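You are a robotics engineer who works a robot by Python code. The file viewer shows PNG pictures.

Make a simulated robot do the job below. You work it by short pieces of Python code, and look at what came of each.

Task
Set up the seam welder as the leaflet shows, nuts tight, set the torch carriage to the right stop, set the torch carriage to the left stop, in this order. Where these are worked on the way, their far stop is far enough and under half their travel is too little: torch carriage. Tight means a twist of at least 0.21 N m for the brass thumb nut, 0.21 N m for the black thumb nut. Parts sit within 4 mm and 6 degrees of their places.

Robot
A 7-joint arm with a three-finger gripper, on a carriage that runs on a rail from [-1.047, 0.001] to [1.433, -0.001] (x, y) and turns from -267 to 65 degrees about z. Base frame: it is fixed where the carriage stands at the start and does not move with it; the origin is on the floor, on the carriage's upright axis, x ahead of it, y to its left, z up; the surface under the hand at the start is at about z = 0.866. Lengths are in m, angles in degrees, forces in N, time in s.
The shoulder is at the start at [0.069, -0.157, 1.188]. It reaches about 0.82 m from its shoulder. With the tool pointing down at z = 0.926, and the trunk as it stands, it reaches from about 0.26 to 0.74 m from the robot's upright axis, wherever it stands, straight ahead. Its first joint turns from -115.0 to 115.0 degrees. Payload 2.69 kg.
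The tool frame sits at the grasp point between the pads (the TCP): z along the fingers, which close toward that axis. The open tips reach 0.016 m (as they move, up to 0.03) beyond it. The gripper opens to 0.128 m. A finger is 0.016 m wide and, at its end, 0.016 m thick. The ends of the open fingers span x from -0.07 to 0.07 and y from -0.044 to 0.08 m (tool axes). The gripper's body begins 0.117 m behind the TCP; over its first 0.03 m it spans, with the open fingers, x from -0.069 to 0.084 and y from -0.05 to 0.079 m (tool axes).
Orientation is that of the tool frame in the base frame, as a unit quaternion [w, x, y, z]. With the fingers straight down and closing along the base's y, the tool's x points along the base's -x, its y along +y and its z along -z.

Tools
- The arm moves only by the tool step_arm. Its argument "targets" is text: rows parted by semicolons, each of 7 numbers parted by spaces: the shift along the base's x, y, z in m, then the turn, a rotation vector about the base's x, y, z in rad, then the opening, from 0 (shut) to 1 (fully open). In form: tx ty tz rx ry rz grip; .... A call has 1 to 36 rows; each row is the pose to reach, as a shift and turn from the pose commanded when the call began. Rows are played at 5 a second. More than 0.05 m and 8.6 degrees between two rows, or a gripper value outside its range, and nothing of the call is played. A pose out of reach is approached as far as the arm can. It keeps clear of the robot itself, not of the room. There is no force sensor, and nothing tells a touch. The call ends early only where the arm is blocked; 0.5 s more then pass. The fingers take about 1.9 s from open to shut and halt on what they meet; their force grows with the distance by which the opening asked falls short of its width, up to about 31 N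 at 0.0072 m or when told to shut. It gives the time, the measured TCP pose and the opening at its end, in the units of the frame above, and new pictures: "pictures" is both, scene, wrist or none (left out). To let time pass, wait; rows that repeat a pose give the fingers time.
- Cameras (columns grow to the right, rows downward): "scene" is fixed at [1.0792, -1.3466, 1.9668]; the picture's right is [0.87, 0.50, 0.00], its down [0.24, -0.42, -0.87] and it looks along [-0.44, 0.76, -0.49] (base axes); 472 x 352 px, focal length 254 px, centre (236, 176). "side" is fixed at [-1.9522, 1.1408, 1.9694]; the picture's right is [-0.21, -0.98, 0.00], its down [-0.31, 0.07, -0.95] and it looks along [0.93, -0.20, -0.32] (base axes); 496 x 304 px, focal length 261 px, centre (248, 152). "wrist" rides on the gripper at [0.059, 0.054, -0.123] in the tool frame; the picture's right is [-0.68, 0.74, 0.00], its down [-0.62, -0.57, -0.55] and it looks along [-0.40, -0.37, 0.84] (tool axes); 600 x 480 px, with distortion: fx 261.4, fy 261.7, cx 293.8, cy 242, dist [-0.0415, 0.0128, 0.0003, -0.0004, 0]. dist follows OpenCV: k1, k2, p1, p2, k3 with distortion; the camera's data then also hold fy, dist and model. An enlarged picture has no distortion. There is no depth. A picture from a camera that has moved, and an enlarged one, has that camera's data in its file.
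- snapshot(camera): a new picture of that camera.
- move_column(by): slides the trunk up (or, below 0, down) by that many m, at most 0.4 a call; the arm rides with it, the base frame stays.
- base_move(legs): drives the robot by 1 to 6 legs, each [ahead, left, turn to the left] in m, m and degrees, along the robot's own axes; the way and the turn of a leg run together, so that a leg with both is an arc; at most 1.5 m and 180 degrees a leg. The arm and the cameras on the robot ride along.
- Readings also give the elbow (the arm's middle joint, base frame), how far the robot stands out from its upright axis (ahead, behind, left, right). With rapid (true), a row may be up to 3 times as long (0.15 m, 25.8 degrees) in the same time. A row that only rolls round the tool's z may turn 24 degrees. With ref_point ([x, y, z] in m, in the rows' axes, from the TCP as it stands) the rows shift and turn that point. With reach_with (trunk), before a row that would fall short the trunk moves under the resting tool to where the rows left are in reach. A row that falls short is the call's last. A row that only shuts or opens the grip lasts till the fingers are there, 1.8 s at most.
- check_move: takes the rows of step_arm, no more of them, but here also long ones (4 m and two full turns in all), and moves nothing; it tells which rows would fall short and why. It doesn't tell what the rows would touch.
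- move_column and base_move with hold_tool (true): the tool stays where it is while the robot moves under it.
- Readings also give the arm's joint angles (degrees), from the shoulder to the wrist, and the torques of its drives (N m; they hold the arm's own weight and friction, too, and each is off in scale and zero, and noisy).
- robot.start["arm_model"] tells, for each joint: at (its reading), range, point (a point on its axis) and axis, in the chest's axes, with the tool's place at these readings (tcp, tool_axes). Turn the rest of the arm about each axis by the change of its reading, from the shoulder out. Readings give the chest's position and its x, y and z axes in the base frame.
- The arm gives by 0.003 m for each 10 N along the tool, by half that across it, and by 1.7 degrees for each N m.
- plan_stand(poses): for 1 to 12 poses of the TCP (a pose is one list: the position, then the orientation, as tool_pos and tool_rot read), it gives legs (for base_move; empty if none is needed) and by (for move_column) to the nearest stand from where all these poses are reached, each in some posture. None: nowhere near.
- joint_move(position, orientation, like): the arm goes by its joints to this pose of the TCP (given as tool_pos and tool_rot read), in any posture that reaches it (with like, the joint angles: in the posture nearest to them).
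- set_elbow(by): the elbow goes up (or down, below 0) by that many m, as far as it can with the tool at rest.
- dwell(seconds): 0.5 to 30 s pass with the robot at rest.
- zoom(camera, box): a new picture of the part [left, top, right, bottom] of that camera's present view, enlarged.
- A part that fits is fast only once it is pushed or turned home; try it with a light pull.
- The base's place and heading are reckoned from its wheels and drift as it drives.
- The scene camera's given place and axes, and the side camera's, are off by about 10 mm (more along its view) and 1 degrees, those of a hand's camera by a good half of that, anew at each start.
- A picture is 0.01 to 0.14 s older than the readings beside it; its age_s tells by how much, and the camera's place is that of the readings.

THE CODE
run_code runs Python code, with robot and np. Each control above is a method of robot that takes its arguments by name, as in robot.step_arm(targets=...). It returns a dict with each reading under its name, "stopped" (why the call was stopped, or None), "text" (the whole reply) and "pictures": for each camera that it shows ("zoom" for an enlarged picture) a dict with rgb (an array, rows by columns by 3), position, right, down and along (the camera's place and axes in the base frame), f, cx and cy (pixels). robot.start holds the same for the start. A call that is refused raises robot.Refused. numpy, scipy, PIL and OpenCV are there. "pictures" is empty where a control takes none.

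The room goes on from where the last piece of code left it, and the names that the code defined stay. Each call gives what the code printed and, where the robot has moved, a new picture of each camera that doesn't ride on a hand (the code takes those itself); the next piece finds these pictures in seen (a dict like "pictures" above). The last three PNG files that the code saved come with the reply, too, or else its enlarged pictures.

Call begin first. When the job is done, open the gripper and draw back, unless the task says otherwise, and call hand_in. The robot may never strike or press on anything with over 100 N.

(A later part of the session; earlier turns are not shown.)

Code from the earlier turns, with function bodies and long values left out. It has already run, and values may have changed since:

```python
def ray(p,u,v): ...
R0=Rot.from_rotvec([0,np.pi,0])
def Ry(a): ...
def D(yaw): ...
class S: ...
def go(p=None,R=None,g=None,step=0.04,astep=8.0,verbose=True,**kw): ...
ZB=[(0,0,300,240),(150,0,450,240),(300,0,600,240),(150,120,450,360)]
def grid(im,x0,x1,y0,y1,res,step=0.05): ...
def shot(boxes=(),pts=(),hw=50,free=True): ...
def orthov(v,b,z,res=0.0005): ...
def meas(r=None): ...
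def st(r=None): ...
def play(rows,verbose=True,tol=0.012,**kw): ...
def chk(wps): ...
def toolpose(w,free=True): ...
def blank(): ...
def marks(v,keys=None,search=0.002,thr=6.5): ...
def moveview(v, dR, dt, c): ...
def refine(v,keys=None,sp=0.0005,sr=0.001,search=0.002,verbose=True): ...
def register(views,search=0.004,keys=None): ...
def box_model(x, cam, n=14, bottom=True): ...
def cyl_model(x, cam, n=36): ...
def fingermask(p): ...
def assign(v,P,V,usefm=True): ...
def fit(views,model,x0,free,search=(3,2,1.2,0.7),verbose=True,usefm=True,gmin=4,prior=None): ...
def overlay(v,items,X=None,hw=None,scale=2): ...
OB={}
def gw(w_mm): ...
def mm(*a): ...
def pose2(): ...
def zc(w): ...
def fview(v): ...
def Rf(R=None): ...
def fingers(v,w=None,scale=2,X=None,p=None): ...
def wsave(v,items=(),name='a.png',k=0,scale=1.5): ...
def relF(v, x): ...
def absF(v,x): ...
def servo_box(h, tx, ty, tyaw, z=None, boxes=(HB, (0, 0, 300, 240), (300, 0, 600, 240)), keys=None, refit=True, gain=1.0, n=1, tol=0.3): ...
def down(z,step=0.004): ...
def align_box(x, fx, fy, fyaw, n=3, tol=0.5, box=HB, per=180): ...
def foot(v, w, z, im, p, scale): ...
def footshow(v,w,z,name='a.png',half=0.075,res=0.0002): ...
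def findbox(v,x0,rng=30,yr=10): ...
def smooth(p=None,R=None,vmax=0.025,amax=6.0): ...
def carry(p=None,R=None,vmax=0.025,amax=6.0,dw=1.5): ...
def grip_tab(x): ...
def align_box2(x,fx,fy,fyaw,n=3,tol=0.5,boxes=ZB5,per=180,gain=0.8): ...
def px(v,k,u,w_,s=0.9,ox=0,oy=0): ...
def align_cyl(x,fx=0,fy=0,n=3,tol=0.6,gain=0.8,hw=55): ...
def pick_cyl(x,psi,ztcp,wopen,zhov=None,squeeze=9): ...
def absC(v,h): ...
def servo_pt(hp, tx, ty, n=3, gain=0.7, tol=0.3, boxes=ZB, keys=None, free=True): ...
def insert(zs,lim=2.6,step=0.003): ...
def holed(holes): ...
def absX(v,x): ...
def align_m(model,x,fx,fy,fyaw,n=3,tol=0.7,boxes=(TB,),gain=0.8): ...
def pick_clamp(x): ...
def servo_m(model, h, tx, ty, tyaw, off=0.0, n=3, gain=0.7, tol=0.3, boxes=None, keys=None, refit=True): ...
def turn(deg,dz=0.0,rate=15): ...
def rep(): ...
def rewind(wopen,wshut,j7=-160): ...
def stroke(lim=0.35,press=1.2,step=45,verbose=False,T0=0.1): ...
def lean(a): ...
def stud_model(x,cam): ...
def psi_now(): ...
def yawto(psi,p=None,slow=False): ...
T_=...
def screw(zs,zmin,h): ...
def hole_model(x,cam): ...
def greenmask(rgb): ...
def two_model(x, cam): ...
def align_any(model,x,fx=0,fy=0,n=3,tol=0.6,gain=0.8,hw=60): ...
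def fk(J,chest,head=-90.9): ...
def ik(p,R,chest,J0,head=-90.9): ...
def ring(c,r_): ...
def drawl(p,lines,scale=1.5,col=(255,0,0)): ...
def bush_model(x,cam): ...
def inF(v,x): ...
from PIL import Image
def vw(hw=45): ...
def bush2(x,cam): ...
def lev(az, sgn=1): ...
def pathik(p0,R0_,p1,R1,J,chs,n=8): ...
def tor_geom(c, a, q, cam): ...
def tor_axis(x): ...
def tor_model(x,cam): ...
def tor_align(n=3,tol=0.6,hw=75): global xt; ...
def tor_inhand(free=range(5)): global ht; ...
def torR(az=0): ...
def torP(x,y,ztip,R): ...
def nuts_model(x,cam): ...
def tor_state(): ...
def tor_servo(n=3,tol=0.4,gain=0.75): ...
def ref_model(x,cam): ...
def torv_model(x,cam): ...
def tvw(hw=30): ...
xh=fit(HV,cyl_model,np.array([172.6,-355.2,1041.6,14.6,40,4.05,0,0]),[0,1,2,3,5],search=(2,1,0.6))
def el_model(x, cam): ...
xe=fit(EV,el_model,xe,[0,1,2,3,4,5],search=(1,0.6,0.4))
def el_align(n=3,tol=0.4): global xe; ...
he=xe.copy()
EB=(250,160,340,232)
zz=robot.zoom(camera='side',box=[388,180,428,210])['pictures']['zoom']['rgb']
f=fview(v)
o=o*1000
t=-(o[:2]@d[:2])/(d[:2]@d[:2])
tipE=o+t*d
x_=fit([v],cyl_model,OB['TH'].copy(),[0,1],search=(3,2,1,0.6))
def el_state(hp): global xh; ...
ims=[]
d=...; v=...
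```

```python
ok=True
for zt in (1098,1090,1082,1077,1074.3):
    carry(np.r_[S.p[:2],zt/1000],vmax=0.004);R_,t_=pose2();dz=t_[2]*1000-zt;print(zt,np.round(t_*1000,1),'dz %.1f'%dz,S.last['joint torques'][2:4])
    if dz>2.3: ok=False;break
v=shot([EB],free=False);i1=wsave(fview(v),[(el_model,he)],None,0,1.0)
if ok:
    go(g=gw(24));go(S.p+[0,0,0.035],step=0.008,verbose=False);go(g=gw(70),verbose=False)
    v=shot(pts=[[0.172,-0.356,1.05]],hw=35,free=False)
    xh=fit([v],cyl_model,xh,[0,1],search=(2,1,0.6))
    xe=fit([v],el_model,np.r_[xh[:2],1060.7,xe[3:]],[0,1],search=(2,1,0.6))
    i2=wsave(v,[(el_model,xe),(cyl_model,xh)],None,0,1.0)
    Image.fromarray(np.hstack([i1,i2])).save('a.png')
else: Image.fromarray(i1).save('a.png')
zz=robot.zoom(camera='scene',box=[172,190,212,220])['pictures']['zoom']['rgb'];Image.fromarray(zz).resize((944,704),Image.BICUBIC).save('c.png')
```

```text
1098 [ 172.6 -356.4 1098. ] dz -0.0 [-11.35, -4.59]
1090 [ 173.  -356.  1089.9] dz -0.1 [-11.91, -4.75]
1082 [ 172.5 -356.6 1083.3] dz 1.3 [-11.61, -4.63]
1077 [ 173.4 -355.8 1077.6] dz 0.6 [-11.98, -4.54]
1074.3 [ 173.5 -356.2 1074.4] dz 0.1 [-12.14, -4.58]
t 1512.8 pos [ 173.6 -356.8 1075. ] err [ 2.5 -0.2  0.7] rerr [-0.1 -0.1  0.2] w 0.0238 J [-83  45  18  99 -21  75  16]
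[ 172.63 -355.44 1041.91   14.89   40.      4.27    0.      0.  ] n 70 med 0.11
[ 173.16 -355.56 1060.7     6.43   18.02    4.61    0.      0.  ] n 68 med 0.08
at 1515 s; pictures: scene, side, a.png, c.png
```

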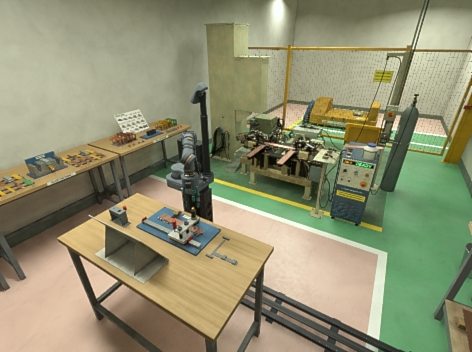

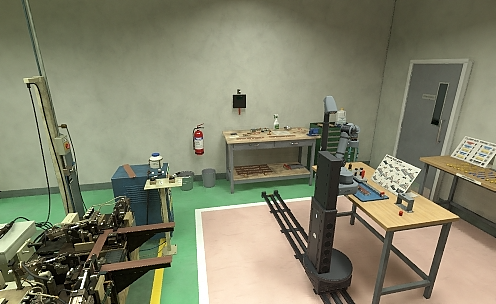

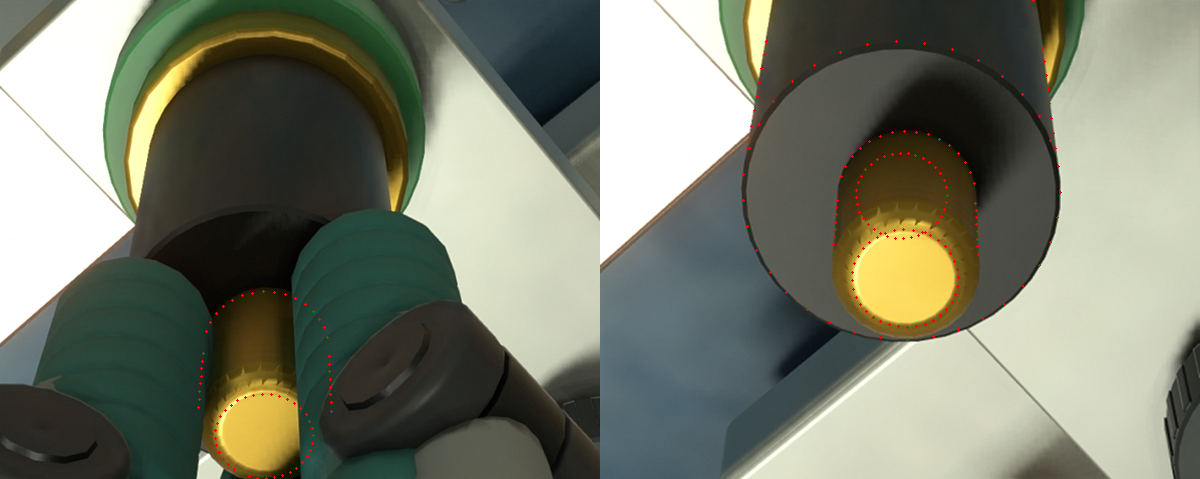

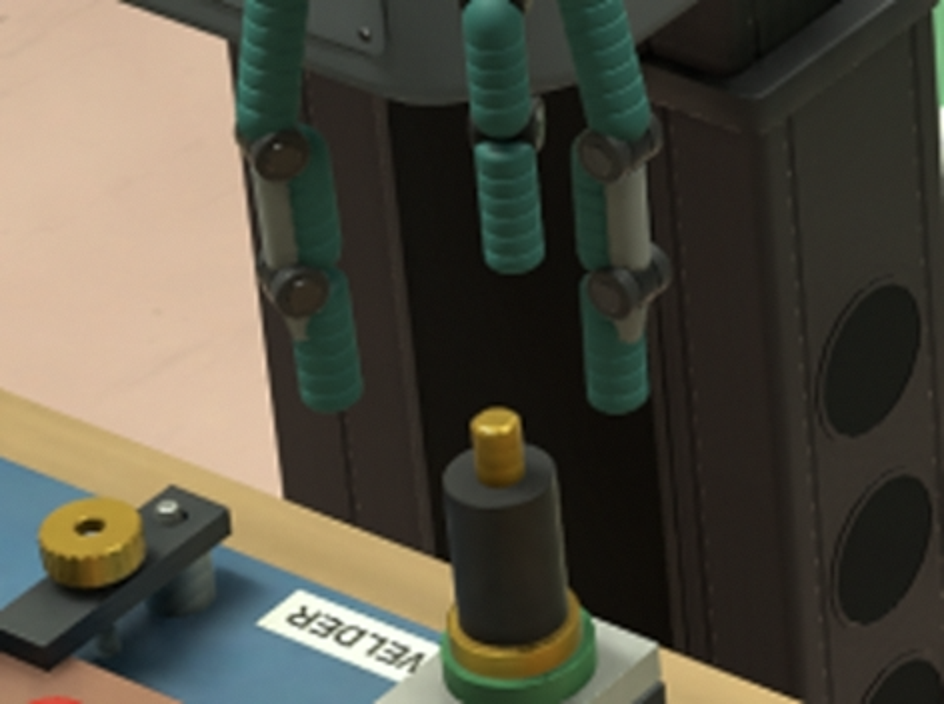

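```python
go(mm(170,-356,1140),verbose=False)
go(mm(-200,-400,1120),verbose=False);go(mm(-462,-405,1060),verbose=False)
xc=OB['cap'].copy();CV=[]
for psi in (-180,-90):
    yawto(psi,mm(-464,-415,1030) if psi==-180 else mm(-464,-415,1000));st();CV.append(shot(pts=[xc[:3]/1000-[0,0,0.01]],hw=40))
go(mm(-464,-415,950),step=0.02,verbose=False);CV.append(shot(pts=[xc[:3]/1000-[0,0,0.01]],hw=45))
xc=fit(CV,cyl_model,xc,[0,1,2,3,4],search=(3,2,1,0.6))
Image.fromarray(np.hstack([wsave(v,[(cyl_model,xc)],None,0,1.0) for v in CV])).save('a.png')
```

```text
t 1523.3 pos [-462.7 -413.5 1030.5] err [1.3 1.5 0.5] rerr [ 0.  -0.1  0.1] w 0.0706 J [-20  77  28  93 -19  69  13]
t 1526.1 pos [-462.3 -414.2 1000.5] err [1.7 0.8 0.5] rerr [0.2 0.  0.2] w 0.0706 J [-17  73  30  99 -16  60 -73]
[-461.2  -414.83  879.35   12.99   30.64    0.      0.      0.  ] n 193 med 0.06
at 1527 s; pictures: scene, side, a.png
```

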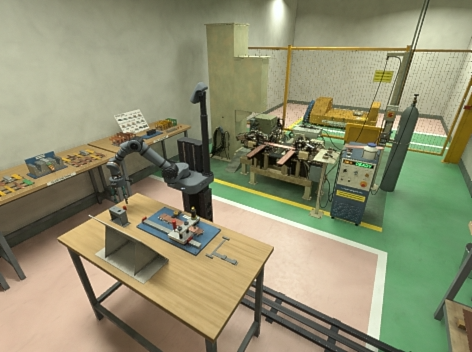

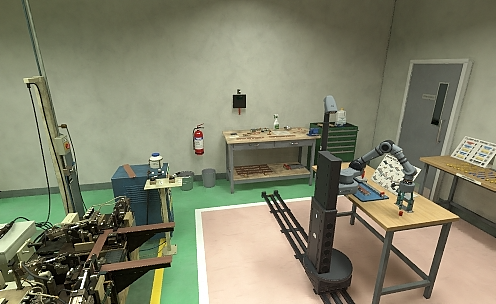

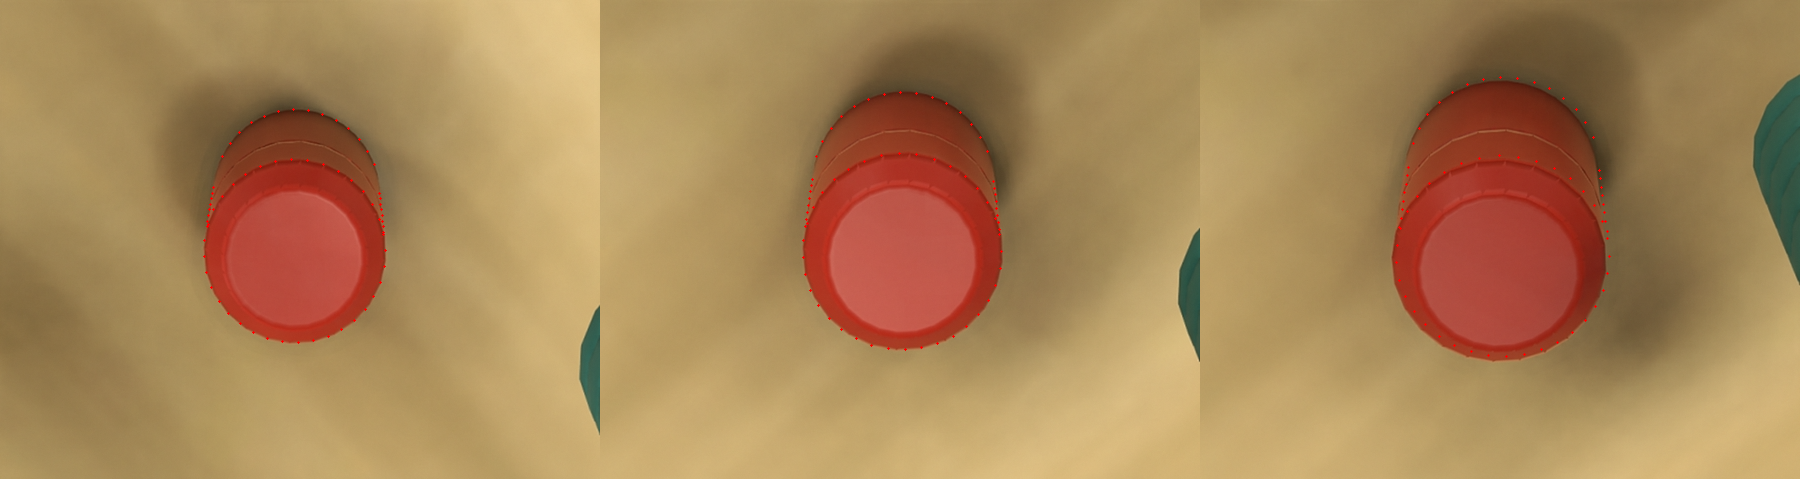

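```python
xc[2]=881.3;xc[4]=30
go(mm(xc[0]-1.5,xc[1]-1,925),g=gw(42),step=0.01,verbose=False)
align_cyl(xc,hw=55)
down(900,0.006);down(889,0.004);v=align_cyl(xc,n=2,tol=0.8,hw=65)
go(g=gw(30),verbose=False);go(g=gw(21.3));go(g=gw(21.3))
CB3=(225,160,365,272)
v=shot([CB3],free=False);hc=xc.copy();hc[:3]=[0,0,xc[2]-v['tt'][2]*1000]
i1=wsave(fview(v),[(cyl_model,hc)],None,0,1.2)
carry(S.p+[0,0,0.015],vmax=0.008);carry(S.p+[0,0,0.06],vmax=0.02)
v=shot([CB3],free=False);print(hc);hc2=fit([fview(v)],cyl_model,hc,[0,1],search=(2,1,0.6))
i2=wsave(fview(v),[(cyl_model,hc2)],None,0,1.2)
Image.fromarray(np.hstack([i1,i2])).save('a.png');st()
```

```text
part [-461.81 -414.7 ] d [-0.54  0.57]
part [-460.01 -414.7 ] d [ 0.06 -0.13]
cmd z 900.0 tcp [-461.4 -415.1  900.8] dz 0.8 tq [-14.5, -3.05] w 0.0422
cmd z 889.0 tcp [-460.6 -415.   890.2] dz 1.2 tq [-14.98, -2.97] w 0.0422
part [-460.77 -415.04] d [0.34 0.04]
t 1532.8 pos [-460.2 -415.4  889.1] err [3.  0.  0.1] rerr [0.2 0.2 0.3] w 0.025 J [-20  76  43 103 -10  40 -67]
t 1533.1 pos [-460.2 -415.4  889.1] err [3.  0.  0.1] rerr [0.2 0.2 0.3] w 0.025 J [-20  76  43 103 -10  40 -67]
[ 0.      0.     -8.8056 12.9887 30.      0.      0.      0.    ]
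[ 0.05  0.06 -8.81 12.99 30.    0.    0.    0.  ] n 32 med 0.09
t 1535.5 pos [-461.6 -414.6  962.5] err [ 1.6  0.8 -1.5] rerr [0.2 0.2 0.3] w 0.025 J [-16  72  32 102 -14  53 -71]
at 1535 s; pictures: scene, side, a.png
```

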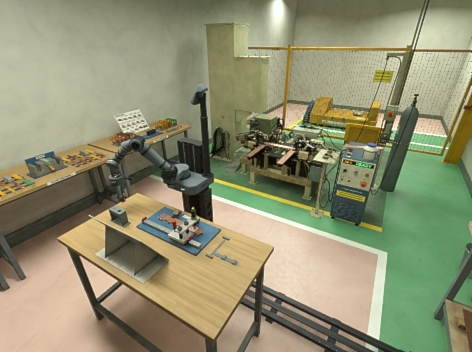

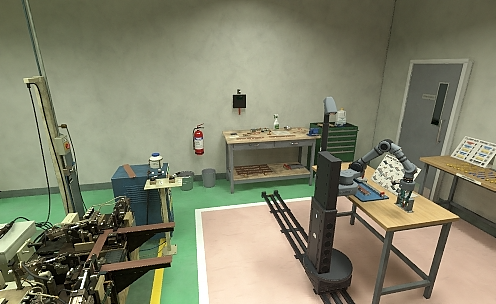

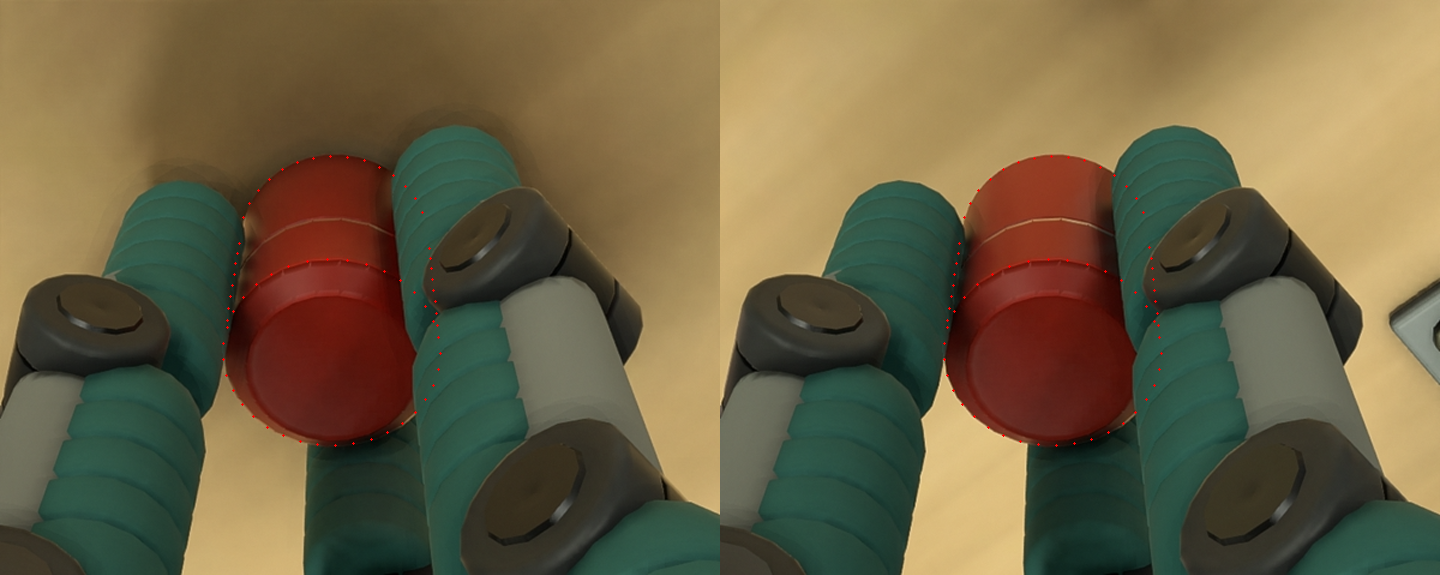

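```python
carry(mm(-455,-405,1060),vmax=0.03);carry(mm(-200,-390,1140),vmax=0.04);carry(mm(170,-356.5,1140),vmax=0.04)
capB=np.array([0.05,0.05,-38.8])
def th_model(x,cam):
    # torch top and electrode head, concentric within the play
    P,T,V=cyl_model(np.r_[x[0],x[1],1041.9,14.89,25,0,0,0],cam)
    P2,T2,V2=el_model(np.r_[x[2],x[3],1060.7,6.43,18,4.61,0,0],cam)
    P=np.r_[P,P2];T=np.r_[T,T2];V=np.r_[V,V2];return P,T,V
def hidecap(model,v):
    c=absC(v,capB)/1000
    def m(x,cam):
        P,T,V=model(x,cam);f=(c[2]-cam[2])/(P[:,2]-cam[2]);Q=cam+(P-cam)*f[:,None];return P,T,V&(np.linalg.norm(Q[:,:2]-c[:2],axis=1)>0.0142)&(((Q[:,:2]-c[:2])@(cam[:2]-c[:2]))>-0.0001)
    return m
xx=np.array([172.6,-355.6,173,-355.6])
def cap_state():
    global xx
    v=shot([(240,140,350,228)],free=False);m=hidecap(th_model,v);xx=fit([v],m,xx,range(4),search=(2,1,0.6),verbose=False,prior={2:(xx[0],3),3:(xx[1],3)});a=absC(v,capB)
    print('torch',np.round(xx[:2],2),'head',np.round(xx[2:],2),'cap',np.round(a,2),'w',S.last['gripper_width']);return v,a,wsave(v,[(m,xx)],None,0,1.2)
v,a,i1=cap_state()
carry(S.p+np.r_[(xx[2:]-a[:2])*0.7,-18]/1000,vmax=0.008)
v,a,i2=cap_state()
Image.fromarray(np.hstack([i1,i2])).save('a.png')
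```

```text
torch [ 172.41 -356.23] head [ 173.28 -355.96] cap [ 171.98 -355.17 1101.62] w 0.0258
torch [ 173.05 -355.45] head [ 174.01 -355.18] cap [ 172.97 -356.42 1082.51] w 0.0258
at 1544 s; pictures: scene, side, a.png
```

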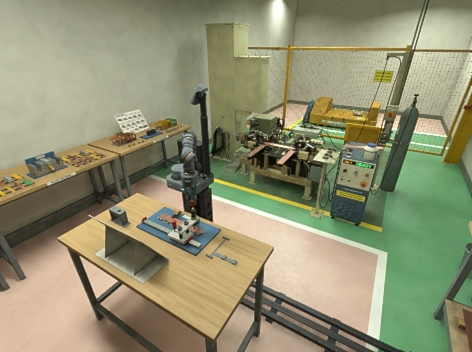

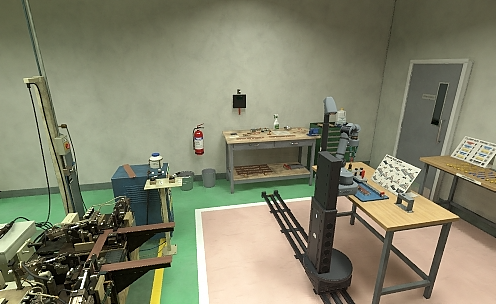

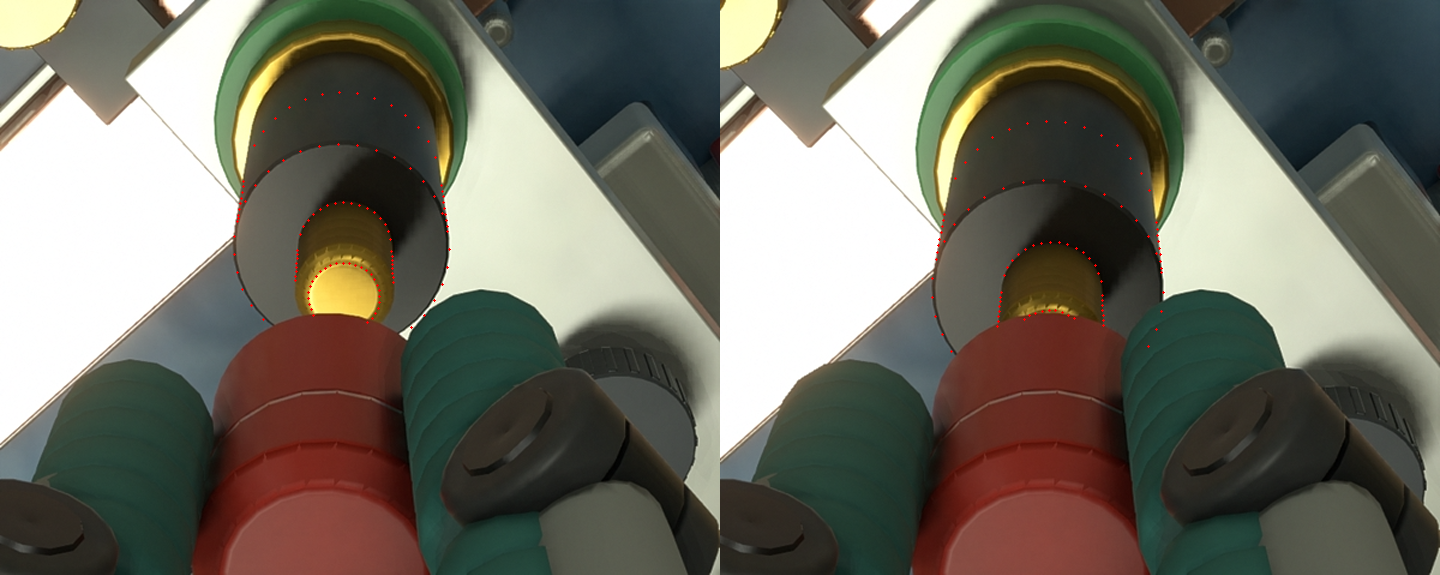

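```python
ims=[]
def cap_d(a): return xx[:2]+[0.5,0.15]-a[:2]
carry(S.p+np.r_[cap_d(a)*0.6,-17.5]/1000,vmax=0.006)
for i in range(3):
    v,a,im=cap_state();d=cap_d(a)
    if np.linalg.norm(d)<0.7: break
    carry(S.p+np.r_[d*0.6,-0.5]/1000)
ims.append(im)
ok=True
for zb in (1058,1054,1048):
    carry(np.r_[S.p[:2],(zb+38.8)/1000],vmax=0.004);v,a,im=cap_state();dz=(v['tt'][2]-S.p[2])*1000;print('dz %.1f'%dz,S.last['joint torques'][2:4]);ims.append(im)
    if dz>2.0: ok=False;break
while len(ims)<4: ims.append(ims[0]*0)
Image.fromarray(np.vstack([np.hstack(ims[:2]),np.hstack(ims[2:])])).save('a.png')
zz=robot.zoom(camera='scene',box=[172,190,212,220])['pictures']['zoom']['rgb'];Image.fromarray(zz).resize((944,704),Image.BICUBIC).save('c.png')
```

```text
torch [ 172.22 -355.85] head [ 172.56 -356.8 ] cap [ 172.41 -355.46 1065.76] w 0.0258
torch [ 173.51 -356.24] head [ 172.22 -355.85] cap [ 174.06 -356.1  1058.1 ] w 0.0258
dz 0.1 [-11.26, -4.85]
torch [ 172.06 -355.9 ] head [ 173.51 -356.24] cap [ 172.27 -355.67 1054.59] w 0.0258
dz 0.6 [-12.11, -4.74]
torch [ 171.44 -356.66] head [ 172.06 -355.9 ] cap [ 172.18 -356.67 1048.01] w 0.0258
dz 0.0 [-11.79, -4.62]
at 1548 s; pictures: scene, side, a.png, c.png
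```

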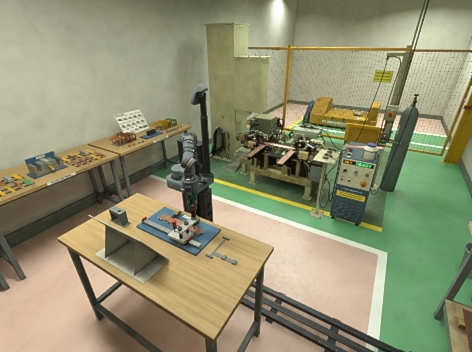

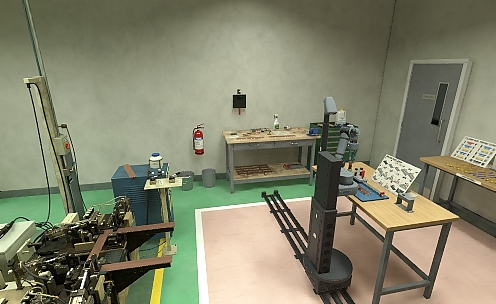

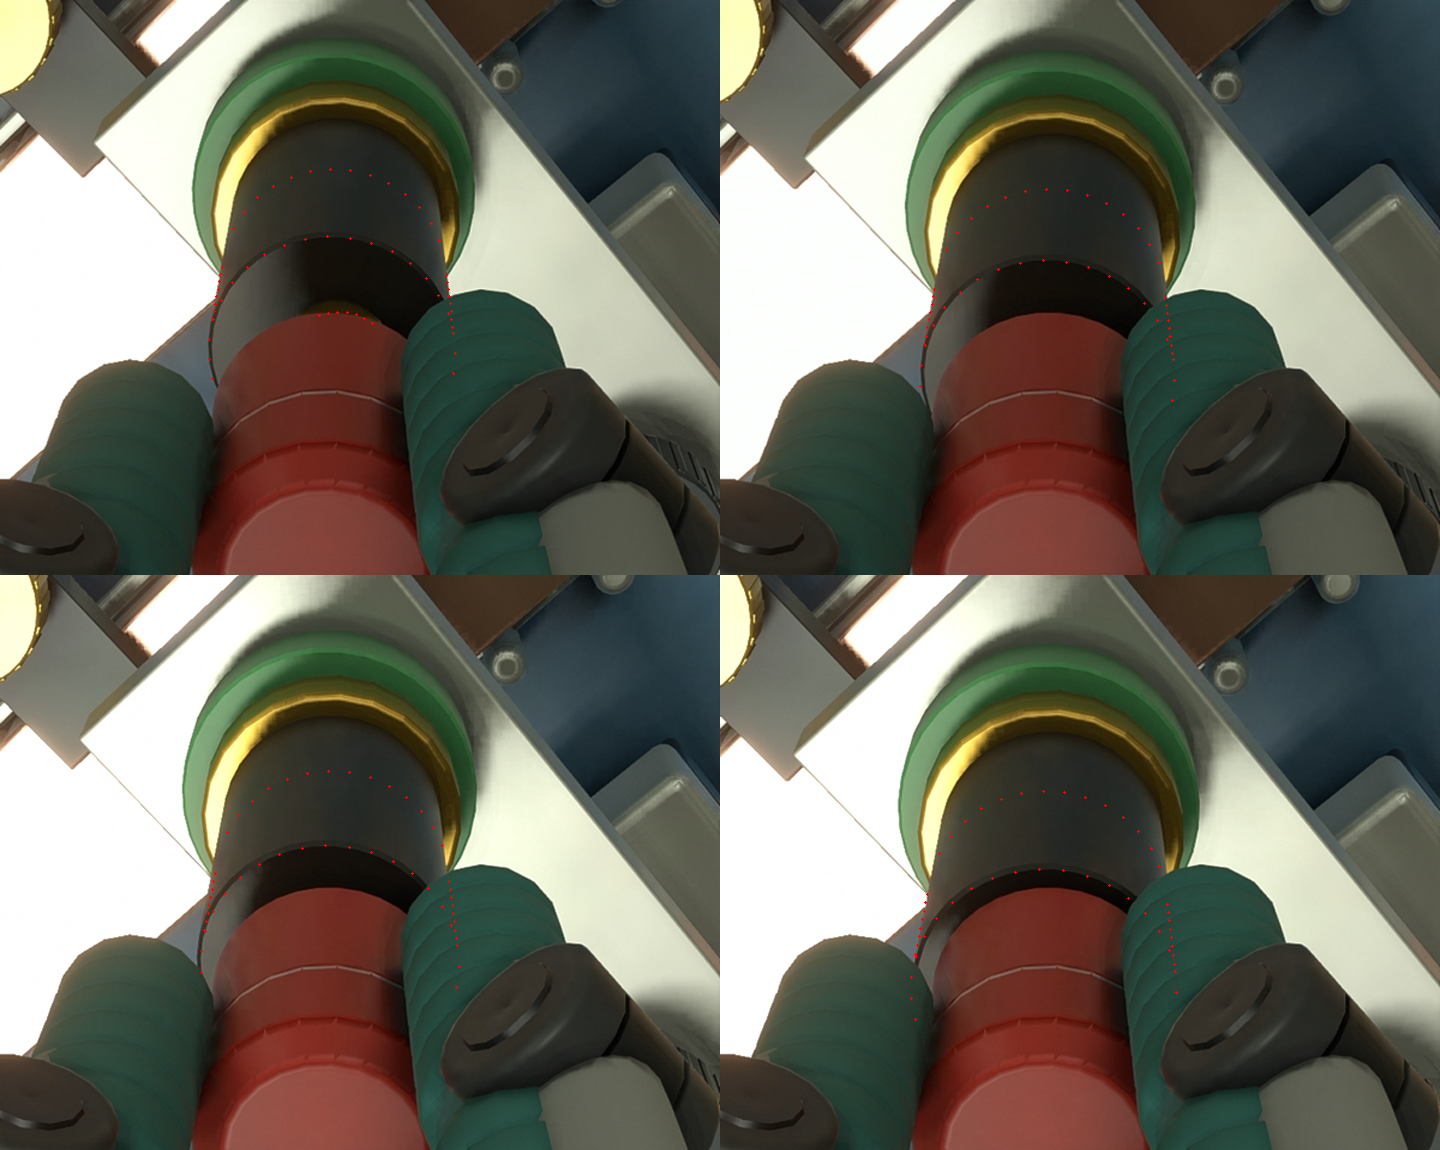

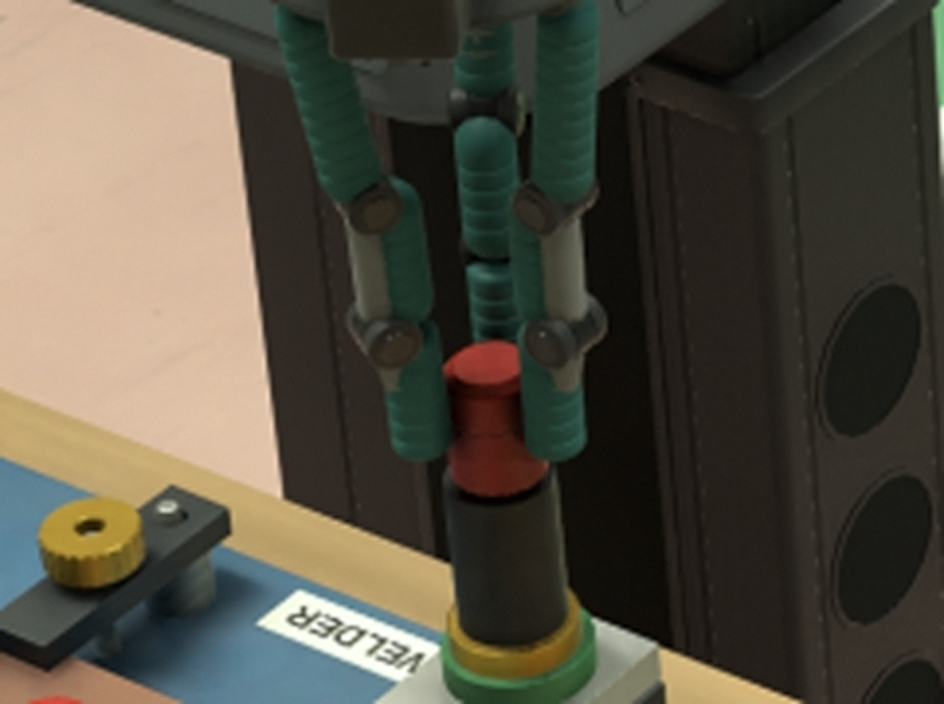

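```python
for zb in (1044,1041.5,1039.5):
    carry(np.r_[S.p[:2],(zb+38.8)/1000],vmax=0.003);v,a,im=cap_state();dz=(v['tt'][2]-S.p[2])*1000;print('dz %.1f'%dz,S.last['joint torques'][2:4])
    if dz>2.0: break
carry(S.p+[0,0,0.0015]);go(g=gw(38));go(S.p+[0,0,0.045],step=0.008,verbose=False);go(g=1,verbose=False)
TT=np.array([0.1726,-0.355,1.05]);KV=[tvw(42)]
yawto(-180,S.p);KV.append(tvw(42))
xk=fit(KV,cyl_model,np.array([172.3,-356,1072,13,30,0,0,0]),[0,1,2,4,6,7],search=(2,1,0.6))
Image.fromarray(np.hstack([wsave(v,[(cyl_model,xk)],None,0,1.2) for v in KV])).save('a.png')
zz=robot.zoom(camera='scene',box=[172,194,212,224])['pictures']['zoom']['rgb'];Image.fromarray(zz).resize((944,704),Image.BICUBIC).save('c.png')
```

```text
torch [ 171.86 -356.8 ] head [ 171.44 -356.66] cap [ 173.41 -355.96 1045.92] w 0.0258
dz 1.9 [-9.45, -3.54]
torch [ 172.08 -357.23] head [ 171.86 -356.8 ] cap [ 173.29 -355.91 1045.88] w 0.0258
dz 4.4 [-7.79, -2.31]
t 1550.8 pos [ 172.3 -355.5 1082.6] err [1.  0.8 0.8] rerr [0.2 0.2 0.3] w 0.0374 J [-83  45  17  96 -22  79  14]
 refine n 3 dt [-0.53  0.21  0.36] dr [ 0.01  0.02 -0.04] rms 0.03
 refine n 4 dt [-0.65 -1.79  0.24] dr [-0.02 -0.   -0.  ] rms 0.081
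[ 171.96 -356.43 1073.35   13.     30.12    0.      0.02   -0.03] n 134 med 0.07
at 1556 s; pictures: scene, side, a.png, c.png
```

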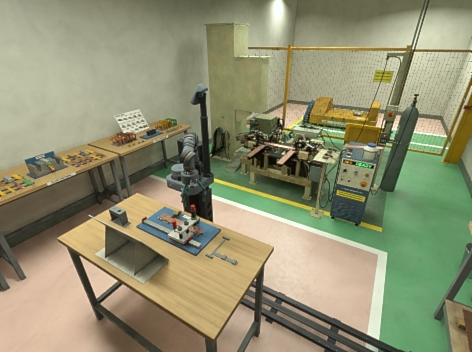

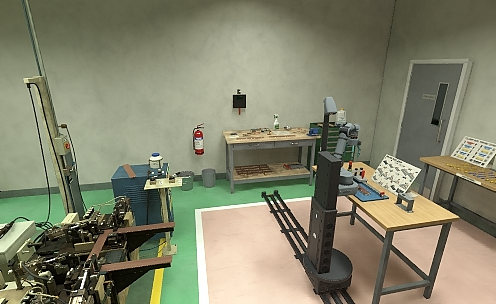

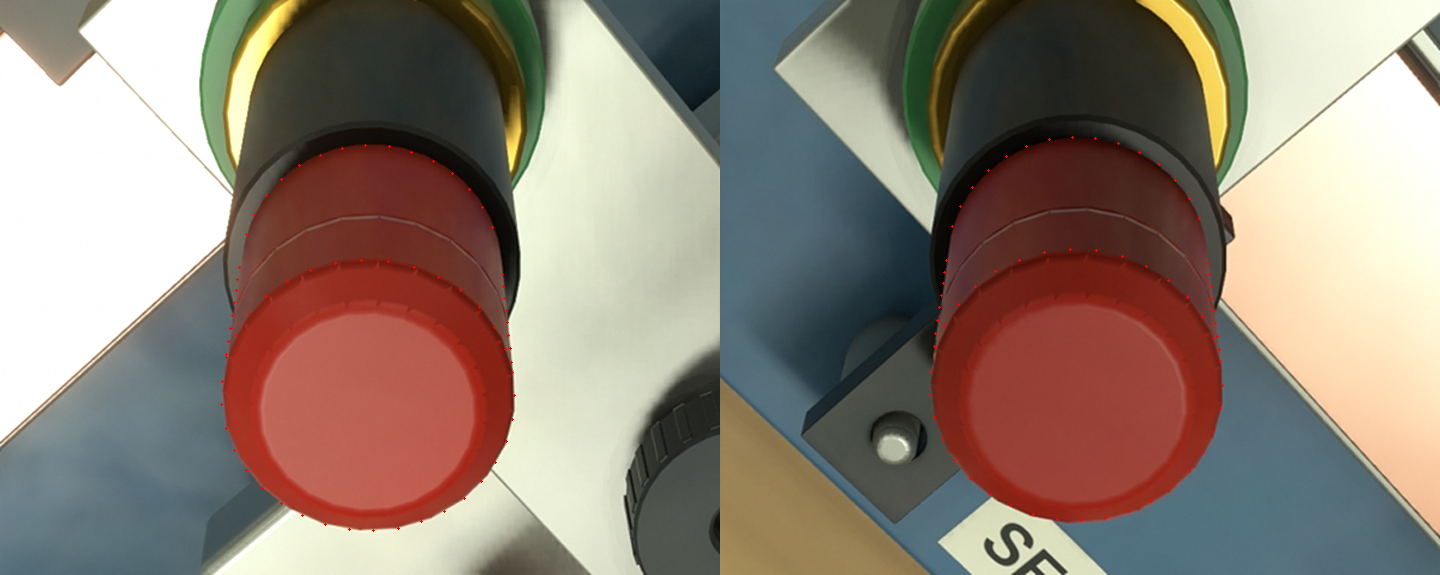

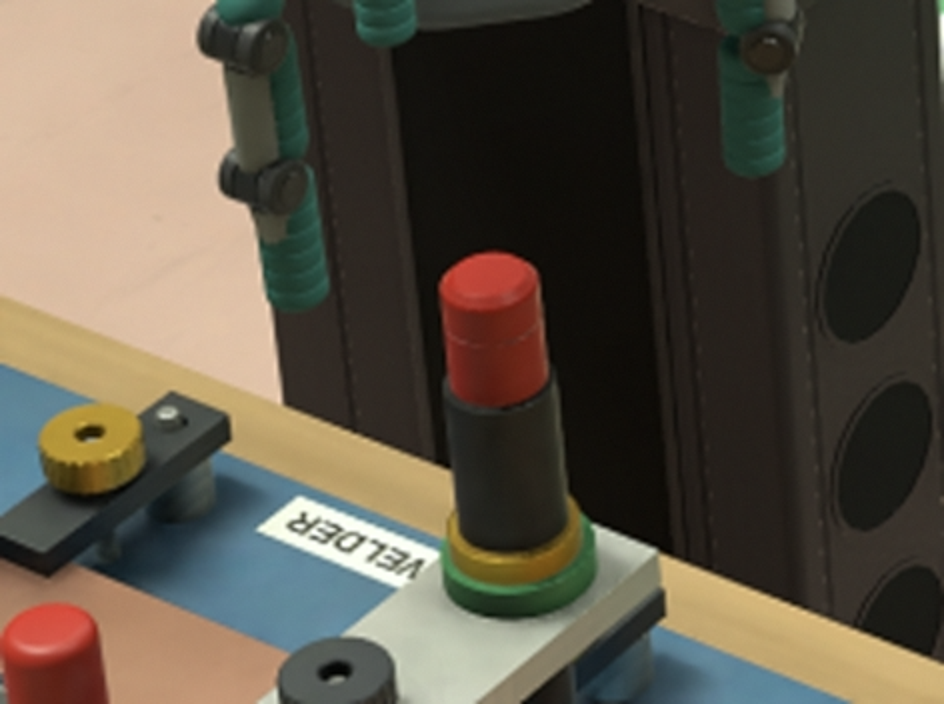

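```python
go(mm(170,-356,1150),verbose=False)
yawto(43.5,mm(30,-380,1150));st()
RL=Ry(-57)*D(43.5)
chk([(mm(50,-340,1130),RL),(mm(50,-340,1050),RL)])
```

```text
t 1563.6 pos [  32.  -379.4 1149.7] err [ 2.   0.6 -0.3] rerr [-0.3 -0.1  0.4] w 0.1273 J [ -49   22   -6  109  -28   92 -135]
would fall short: row 2 (row 2: joint 2, 7 at its end (1 is at the shoulder); short by 0.077 m and 2.0 degrees; another posture of the arm reaches the last pose; with reach_with the robot looks for a place from which the rows are in reach)
at 1564 s; pictures: scene, side
```

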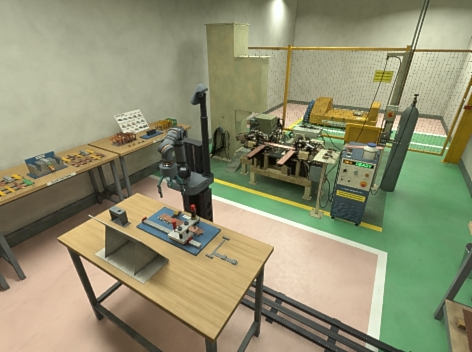

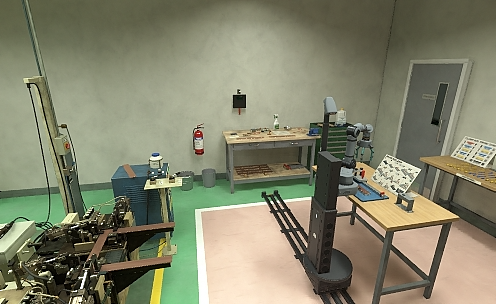

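```python
for psi,tl in [(10,-62),(-10,-68),(-30,-80)]:
    RL=Ry(tl)*D(psi);cam=(RL*R0.inv()).apply([-60,57,128]);print(psi,np.round(cam))
    chk([(mm(30,-380,1150),D(psi)),(mm(50,-350,1130),RL),(mm(50,-350,1048-cam[2]),RL)])
print(S.last['elbow'])
```

```text
10 [-145.   46.   -1.]
every row is in reach
-10 [-137.   67.    2.]
every row is in reach
-30 [-130.   79.   -1.]
every row is in reach
[-0.0706, -0.1663, 1.4474]
at 1564 s; pictures: scene, side
```

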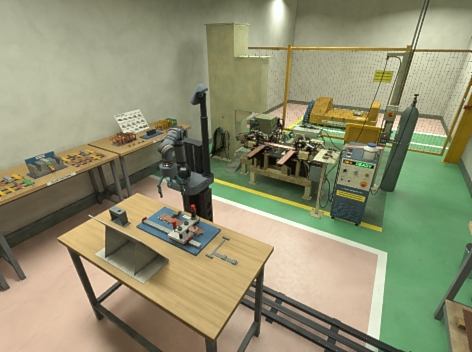

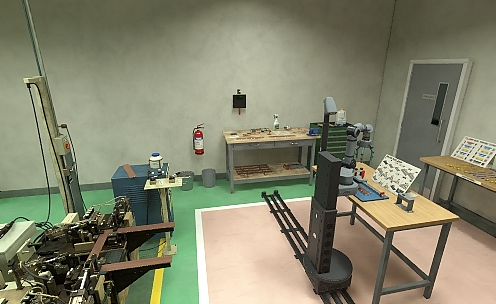

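```python
RL=Ry(-62)*D(10)
go(mm(30,-380,1150),D(10),verbose=False);go(mm(50,-350,1130),RL,verbose=False);go(mm(50,-350,1046),RL,step=0.02)
v=shot(pts=[[0.172,-0.356,1.05]],hw=40,free=False);v2=shot(pts=[[0.172,-0.356,0.99]],hw=130,free=False);print(v['W']['position'])
Image.fromarray(np.hstack([wsave(v,[],None,0,1.5),wsave(v2,[],None,0,1.5)])).save('a.png')
```

```text
t 1571.2 pos [  52.  -349.  1046.1] err [2.  1.  0.1] rerr [-0.2 -0.  -0.1] w 0.1273 J [ 100 -126   38  112   79   63 -172]
[-0.0932 -0.3037  1.0457]
at 1571 s; pictures: scene, side, a.png
```

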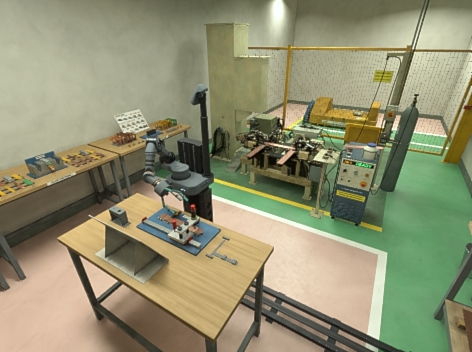

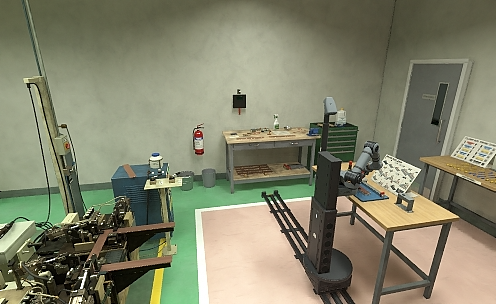

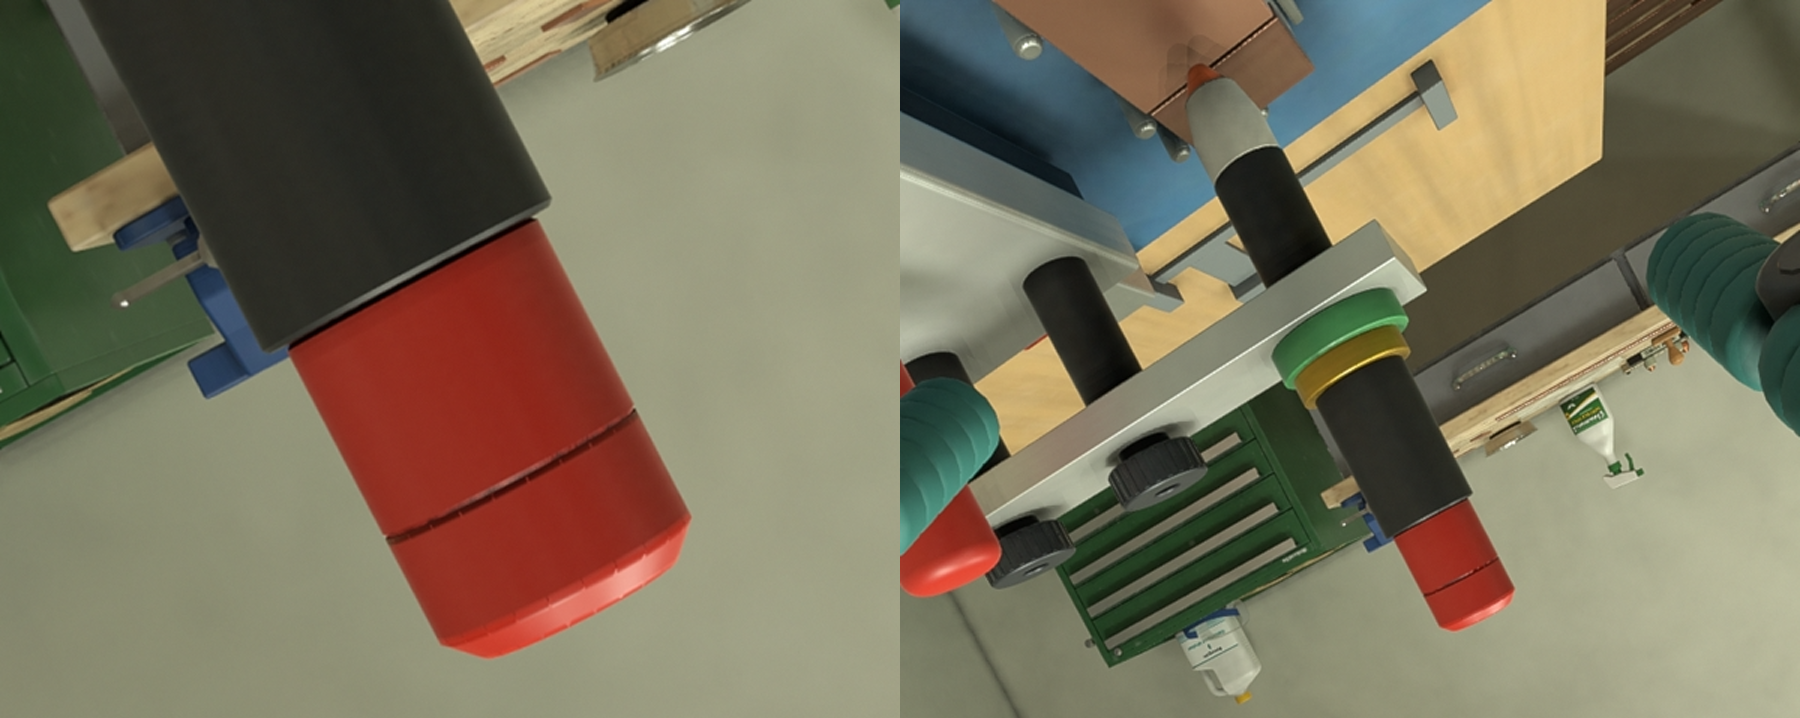

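```python
print(S.last['elbow'])
chk([(mm(50,-350,1130),RL),(mm(30,-380,1150),D(10)),(mm(30,-400,1150),D(-90))])
J=np.array(S.last['joint angles'],float);ch=np.array(S.last['chest position']);print(np.round(fk(J,ch)[2]*1000))
go(mm(50,-350,1130),RL,step=0.02);print(S.last['elbow'])
go(mm(30,-380,1150),D(10));print(S.last['elbow'])
blank()
```

```text
[-0.259, -0.2149, 1.3618]
every row is in reach
[[-191.  -61. 1056.]
 [-345.  -32. 1136.]
 [-345.  -32. 1156.]
 [-259. -217. 1362.]
 [-230. -278. 1315.]
 [-196. -350. 1178.]
 [-135. -350. 1145.]]
t 1572.6 pos [  51.  -348.7 1131.6] err [1.  1.3 1.6] rerr [-0.   0.2 -0.2] w 0.1273 J [  88 -117   22  115   73   60 -156]
[-0.2829, -0.1833, 1.4122]
t 1575.3 pos [  32.9 -378.9 1150.8] err [2.9 1.1 0.8] rerr [-0.2  0.1 -0.2] w 0.1273 J [ 32 -91  18  78 -32 101 -72]
[-0.169, -0.2555, 1.419]
at 1575 s; pictures: scene, side, a.png
```

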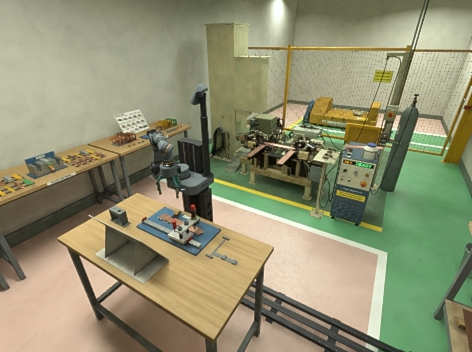

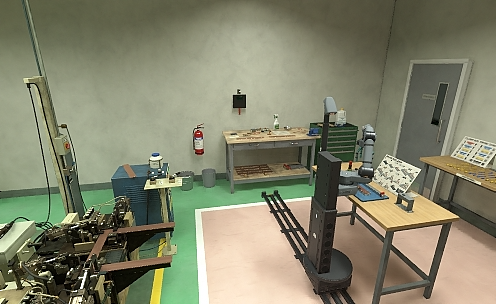

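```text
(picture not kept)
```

```python
print({k:(np.round(x,1).tolist() if isinstance(x,np.ndarray) else x) for k,x in OB.items()});print({k:np.round(x,1).tolist() if hasattr(x,'__len__') else x for k,x in T_.items()} if isinstance(T_,dict) else np.shape(T_))
wp=[(mm(-20,-380,1120),D(0)),(mm(-90,-330,1040),D(0)),(mm(0,-320,1040),D(-45)),(mm(40,-330,1120),D(-45)),(mm(120,-340,1130),D(-45)),(mm(180,-330,1130),D(-90))]
chk(wp)
```

```text
{'t1': [447.3, -296.6, 863.2, 92.7, 119.3, 49.9, 12.0, 0.0, 0.0], 't2': [458.8, -338.4, 863.4, 92.4, 119.3, 49.8, 12.0, 0.0, 0.0], 't3': [606.1, -434.2, 863.5, 112.5, 119.1, 49.9, 10.0, 0.0, 0.0], 'strip': [372.7, -386.4, 867.2, 90.1, 280.4, 49.3, 5.0, 0.0, 0.0], 'tab1': [227.4, -571.1, 857.0, 24.4, 50.0, 38.3, 5.0, 0.0, 0.0], 'tab2': [255.6, -612.9, 856.3, 119.7, 49.8, 38.5, 5.0, 0.0, 0.0], 'cl1': [435.7, -555.3, 860.8, 74.1, 80.4, 23.7, 10.0, 0.0, 0.0, 27.6, -4.3, 4.9], 'cl2': [325.8, -649.3, 859.7, -108.9, 80.9, 24.0, 8.0, 0.0, 0.0, 27.6, -4.7, 4.6], 'railF': [43.3, -327.0, 873.2, 0.0, 354.0, 2.4, 3.0, 0.0, 0.0], 'railB': [43.3, -382.2, 870.7, 0.0, 354.0, 2.6, 3.0, 0.0, 0.0], 'plate': [43.3, -379.5, 865.8, 0.0, 519.3, 269.6, 14.0, 0.0, 0.0], 'car': [143.7, -459.4, 914.3, 0.0, 127.7, 89.8, 14.0, 0.0, 0.0], 'T1': [163.6, -354.9, 880.2, -0.2, 118.9, 49.8, 12.0, 0.0, 0.0], 'T3': [-77.5, -354.9, 880.5, -0.1, 119.0, 49.9, 12.0, 0.0, 0.0], 'T2': [42.5, -354.4, 880.0, 0.3, 119.2, 49.8, 12.0, 0.0, 0.0], 'TAB1': [203.9, -354.4, 885.0, 89.8, 49.8, 38.5, 5.0, 0.0, 0.0], 'TAB2': [-117.5, -354.2, 885.0, 89.2, 49.8, 38.5, 5.0, 0.0, 0.0], 'STRIP': [42.2, -355.0, 885.7, 0.3, 280.4, 49.3, 5.0, 0.0, -0.5], 'sp2': [107.5, -528.4, 870.0, 10.8, 18.5, 4.8, 0.0, 0.0], 'sp1': [394.4, -678.0, 870.0, 10.8, 18.5, 4.8, 0.0, 0.0], 'n1': [392.0, -784.5, 866.4, 15.2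, 10.1, 4.2, 0.0, 0.0], 'n2': [603.0, -570.8, 866.9, 15.1, 10.7, 4.4, 0.0, 0.0], 'CL1': [128.3, -300.0, 898.0, 90.1, 80.4, 24.0, 8.0, 0.0, 0.0, 27.6, -4.3, 4.9], 'cF': [173.2, -429.4, 990.1, 3.0, 3.7, 60.0, 12.0], 'cB': [173.2, -487.4, 990.0, 3.0, 3.7, 60.0, 12.0], 'handle': [101.3, -459.5, 990.0, 13.0, 50.0, 0.0, 0.0, 0.0], 'bs1': [-119.1, -223.0, 901.4, 11.0, 50.0, 4.8, 0.0, 0.0], 'bush': [-466.7, -275.7, 871.5, 20.8, 9.1, 12.5, 0.0, 0.0], 'nutA': [-472.3, -336.6, 866.4, 15.2, 9.9, 4.7, 0.0, 0.0], 'nutB': [-529.1, -367.4, 866.9, 15.1, 11.2, 4.4, 0.0, 0.0], 'cap': [-462.0, -415.1, 881.5, 12.8, 30.5, 0.0, 0.0, 0.0], 'elec': [-399.6, -529.5, 972.2, 5.8, 17.7, 0.0, 0.0, 0.0], 'arm': [-324.5, -323.5, 861.8, -109.2, 175.8, 49.3, 11.5, 0.0, 0.0, -72.0, -13.9, 61.0, 4.4, 16.4], 'bs2': [-227.8, -477.2, 899.6, 10.9, 48.0, 4.8, 0.0, 0.0], 'stand': [-367.1, -529.0, 955.4, 0.0, 119.6, 49.7, 25.0, 0.0, 0.0], 'rail': [-125.1, -459.2, 892.1, 0.0, 160.0, 27.7, 22.0, 0.0, 0.0], 'stopR': [-188.7, -459.2, 910.0, 0.0, 8.8, 35.9, 36.0, 0.0, 0.0], 'ARM': [172.1, -415.8, 977.1, 89.4, 175.8, 49.3, 11.5, 0.0, 0.0, -72.0, -13.9, 61.0, 4.4, 16.7], 'HOLE': [172.8, -354.6, 977.8, 16.5], 'bushinv': [-430.5, -218.2, 870.6, 15.6, 13.0, 12.7, 20.9, 10.2, 0.0, 0.0], 'BUSH': [172.6, -355.1, 986.4, -0.3, 0.0, 20.9, 9.0, 12.5], 'TH': [171.9, -356.3, 1041.9, 14.9, 40.0, 4.3, 0.0, 0.0]}
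{'bush': [-467.9, -271.5, 863.7], 'nutA': [-472.5, -333.3, 858.7], 'nutB': [-529.5, -366.8, 862.3], 'cap': [-463.6, -412.1, 871.9], 'elec': [-399.0, -528.8, 970.9], 'hole': [-342.0, -527.5, 951.0], 'tip': [-491.5, -551.5, 862.1], 'collar': [-417.9, -620.3, 875.5], 'back': [-381.6, -655.0, 872.8], 'big': [-343.6, -381.7, 861.1]}
every row is in reach
at 1575 s; pictures: scene, side
```

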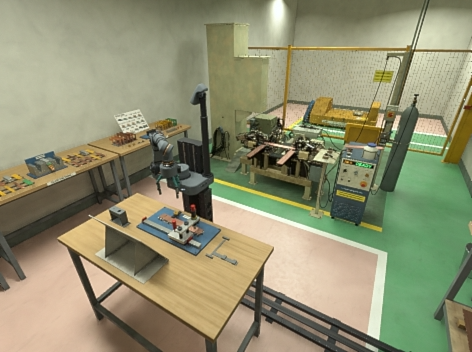

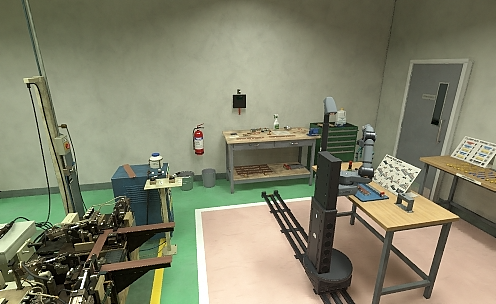

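```python
FV=[]
for p,R in wp:
    go(p,R,verbose=False);v=shot(ZB);refine(v);FV.append(v)
st();print(S.last['elbow'])
b=(-0.23,0.31,-0.52,-0.24)
Image.fromarray(np.vstack([grid(orthov(FV[i],b,0.886,0.0004),*b,0.0004) for i in (1,5)])).save('a.png')
b2=(-0.23,0.31,-0.52,-0.24)
Image.fromarray(np.vstack([grid(orthov(FV[i],b2,0.898,0.0004),*b2,0.0004) for i in (2,4)])).save('b.png')
```

```text
refine n 5 dt [-0.28 -0.74  0.56] dr [-0.03  0.02 -0.05] rms 0.033
 refine n 6 dt [-0.69 -0.11  0.35] dr [-0.02  0.03 -0.03] rms 0.031
 refine n 6 dt [-0.14 -0.36  0.11] dr [-0.01 -0.03 -0.17] rms 0.078
 refine n 7 dt [ 0.41 -0.95  0.38] dr [-0.07 -0.03 -0.08] rms 0.034
 refine n 7 dt [-0.36 -0.05 -0.45] dr [ 0.02 -0.03 -0.06] rms 0.032
 refine n 7 dt [-0.18 -0.69 -0.21] dr [-0.01 -0.08 -0.09] rms 0.062
t 1583.2 pos [ 182.3 -328.6 1130.4] err [2.3 1.4 0.4] rerr [ 0.1  0.2 -0.1] w 0.1273 J [ 14 -89  36  52 -36 112  38]
[-0.0394, -0.2657, 1.3691]
at 1583 s; pictures: scene, side, a.png, b.png
```

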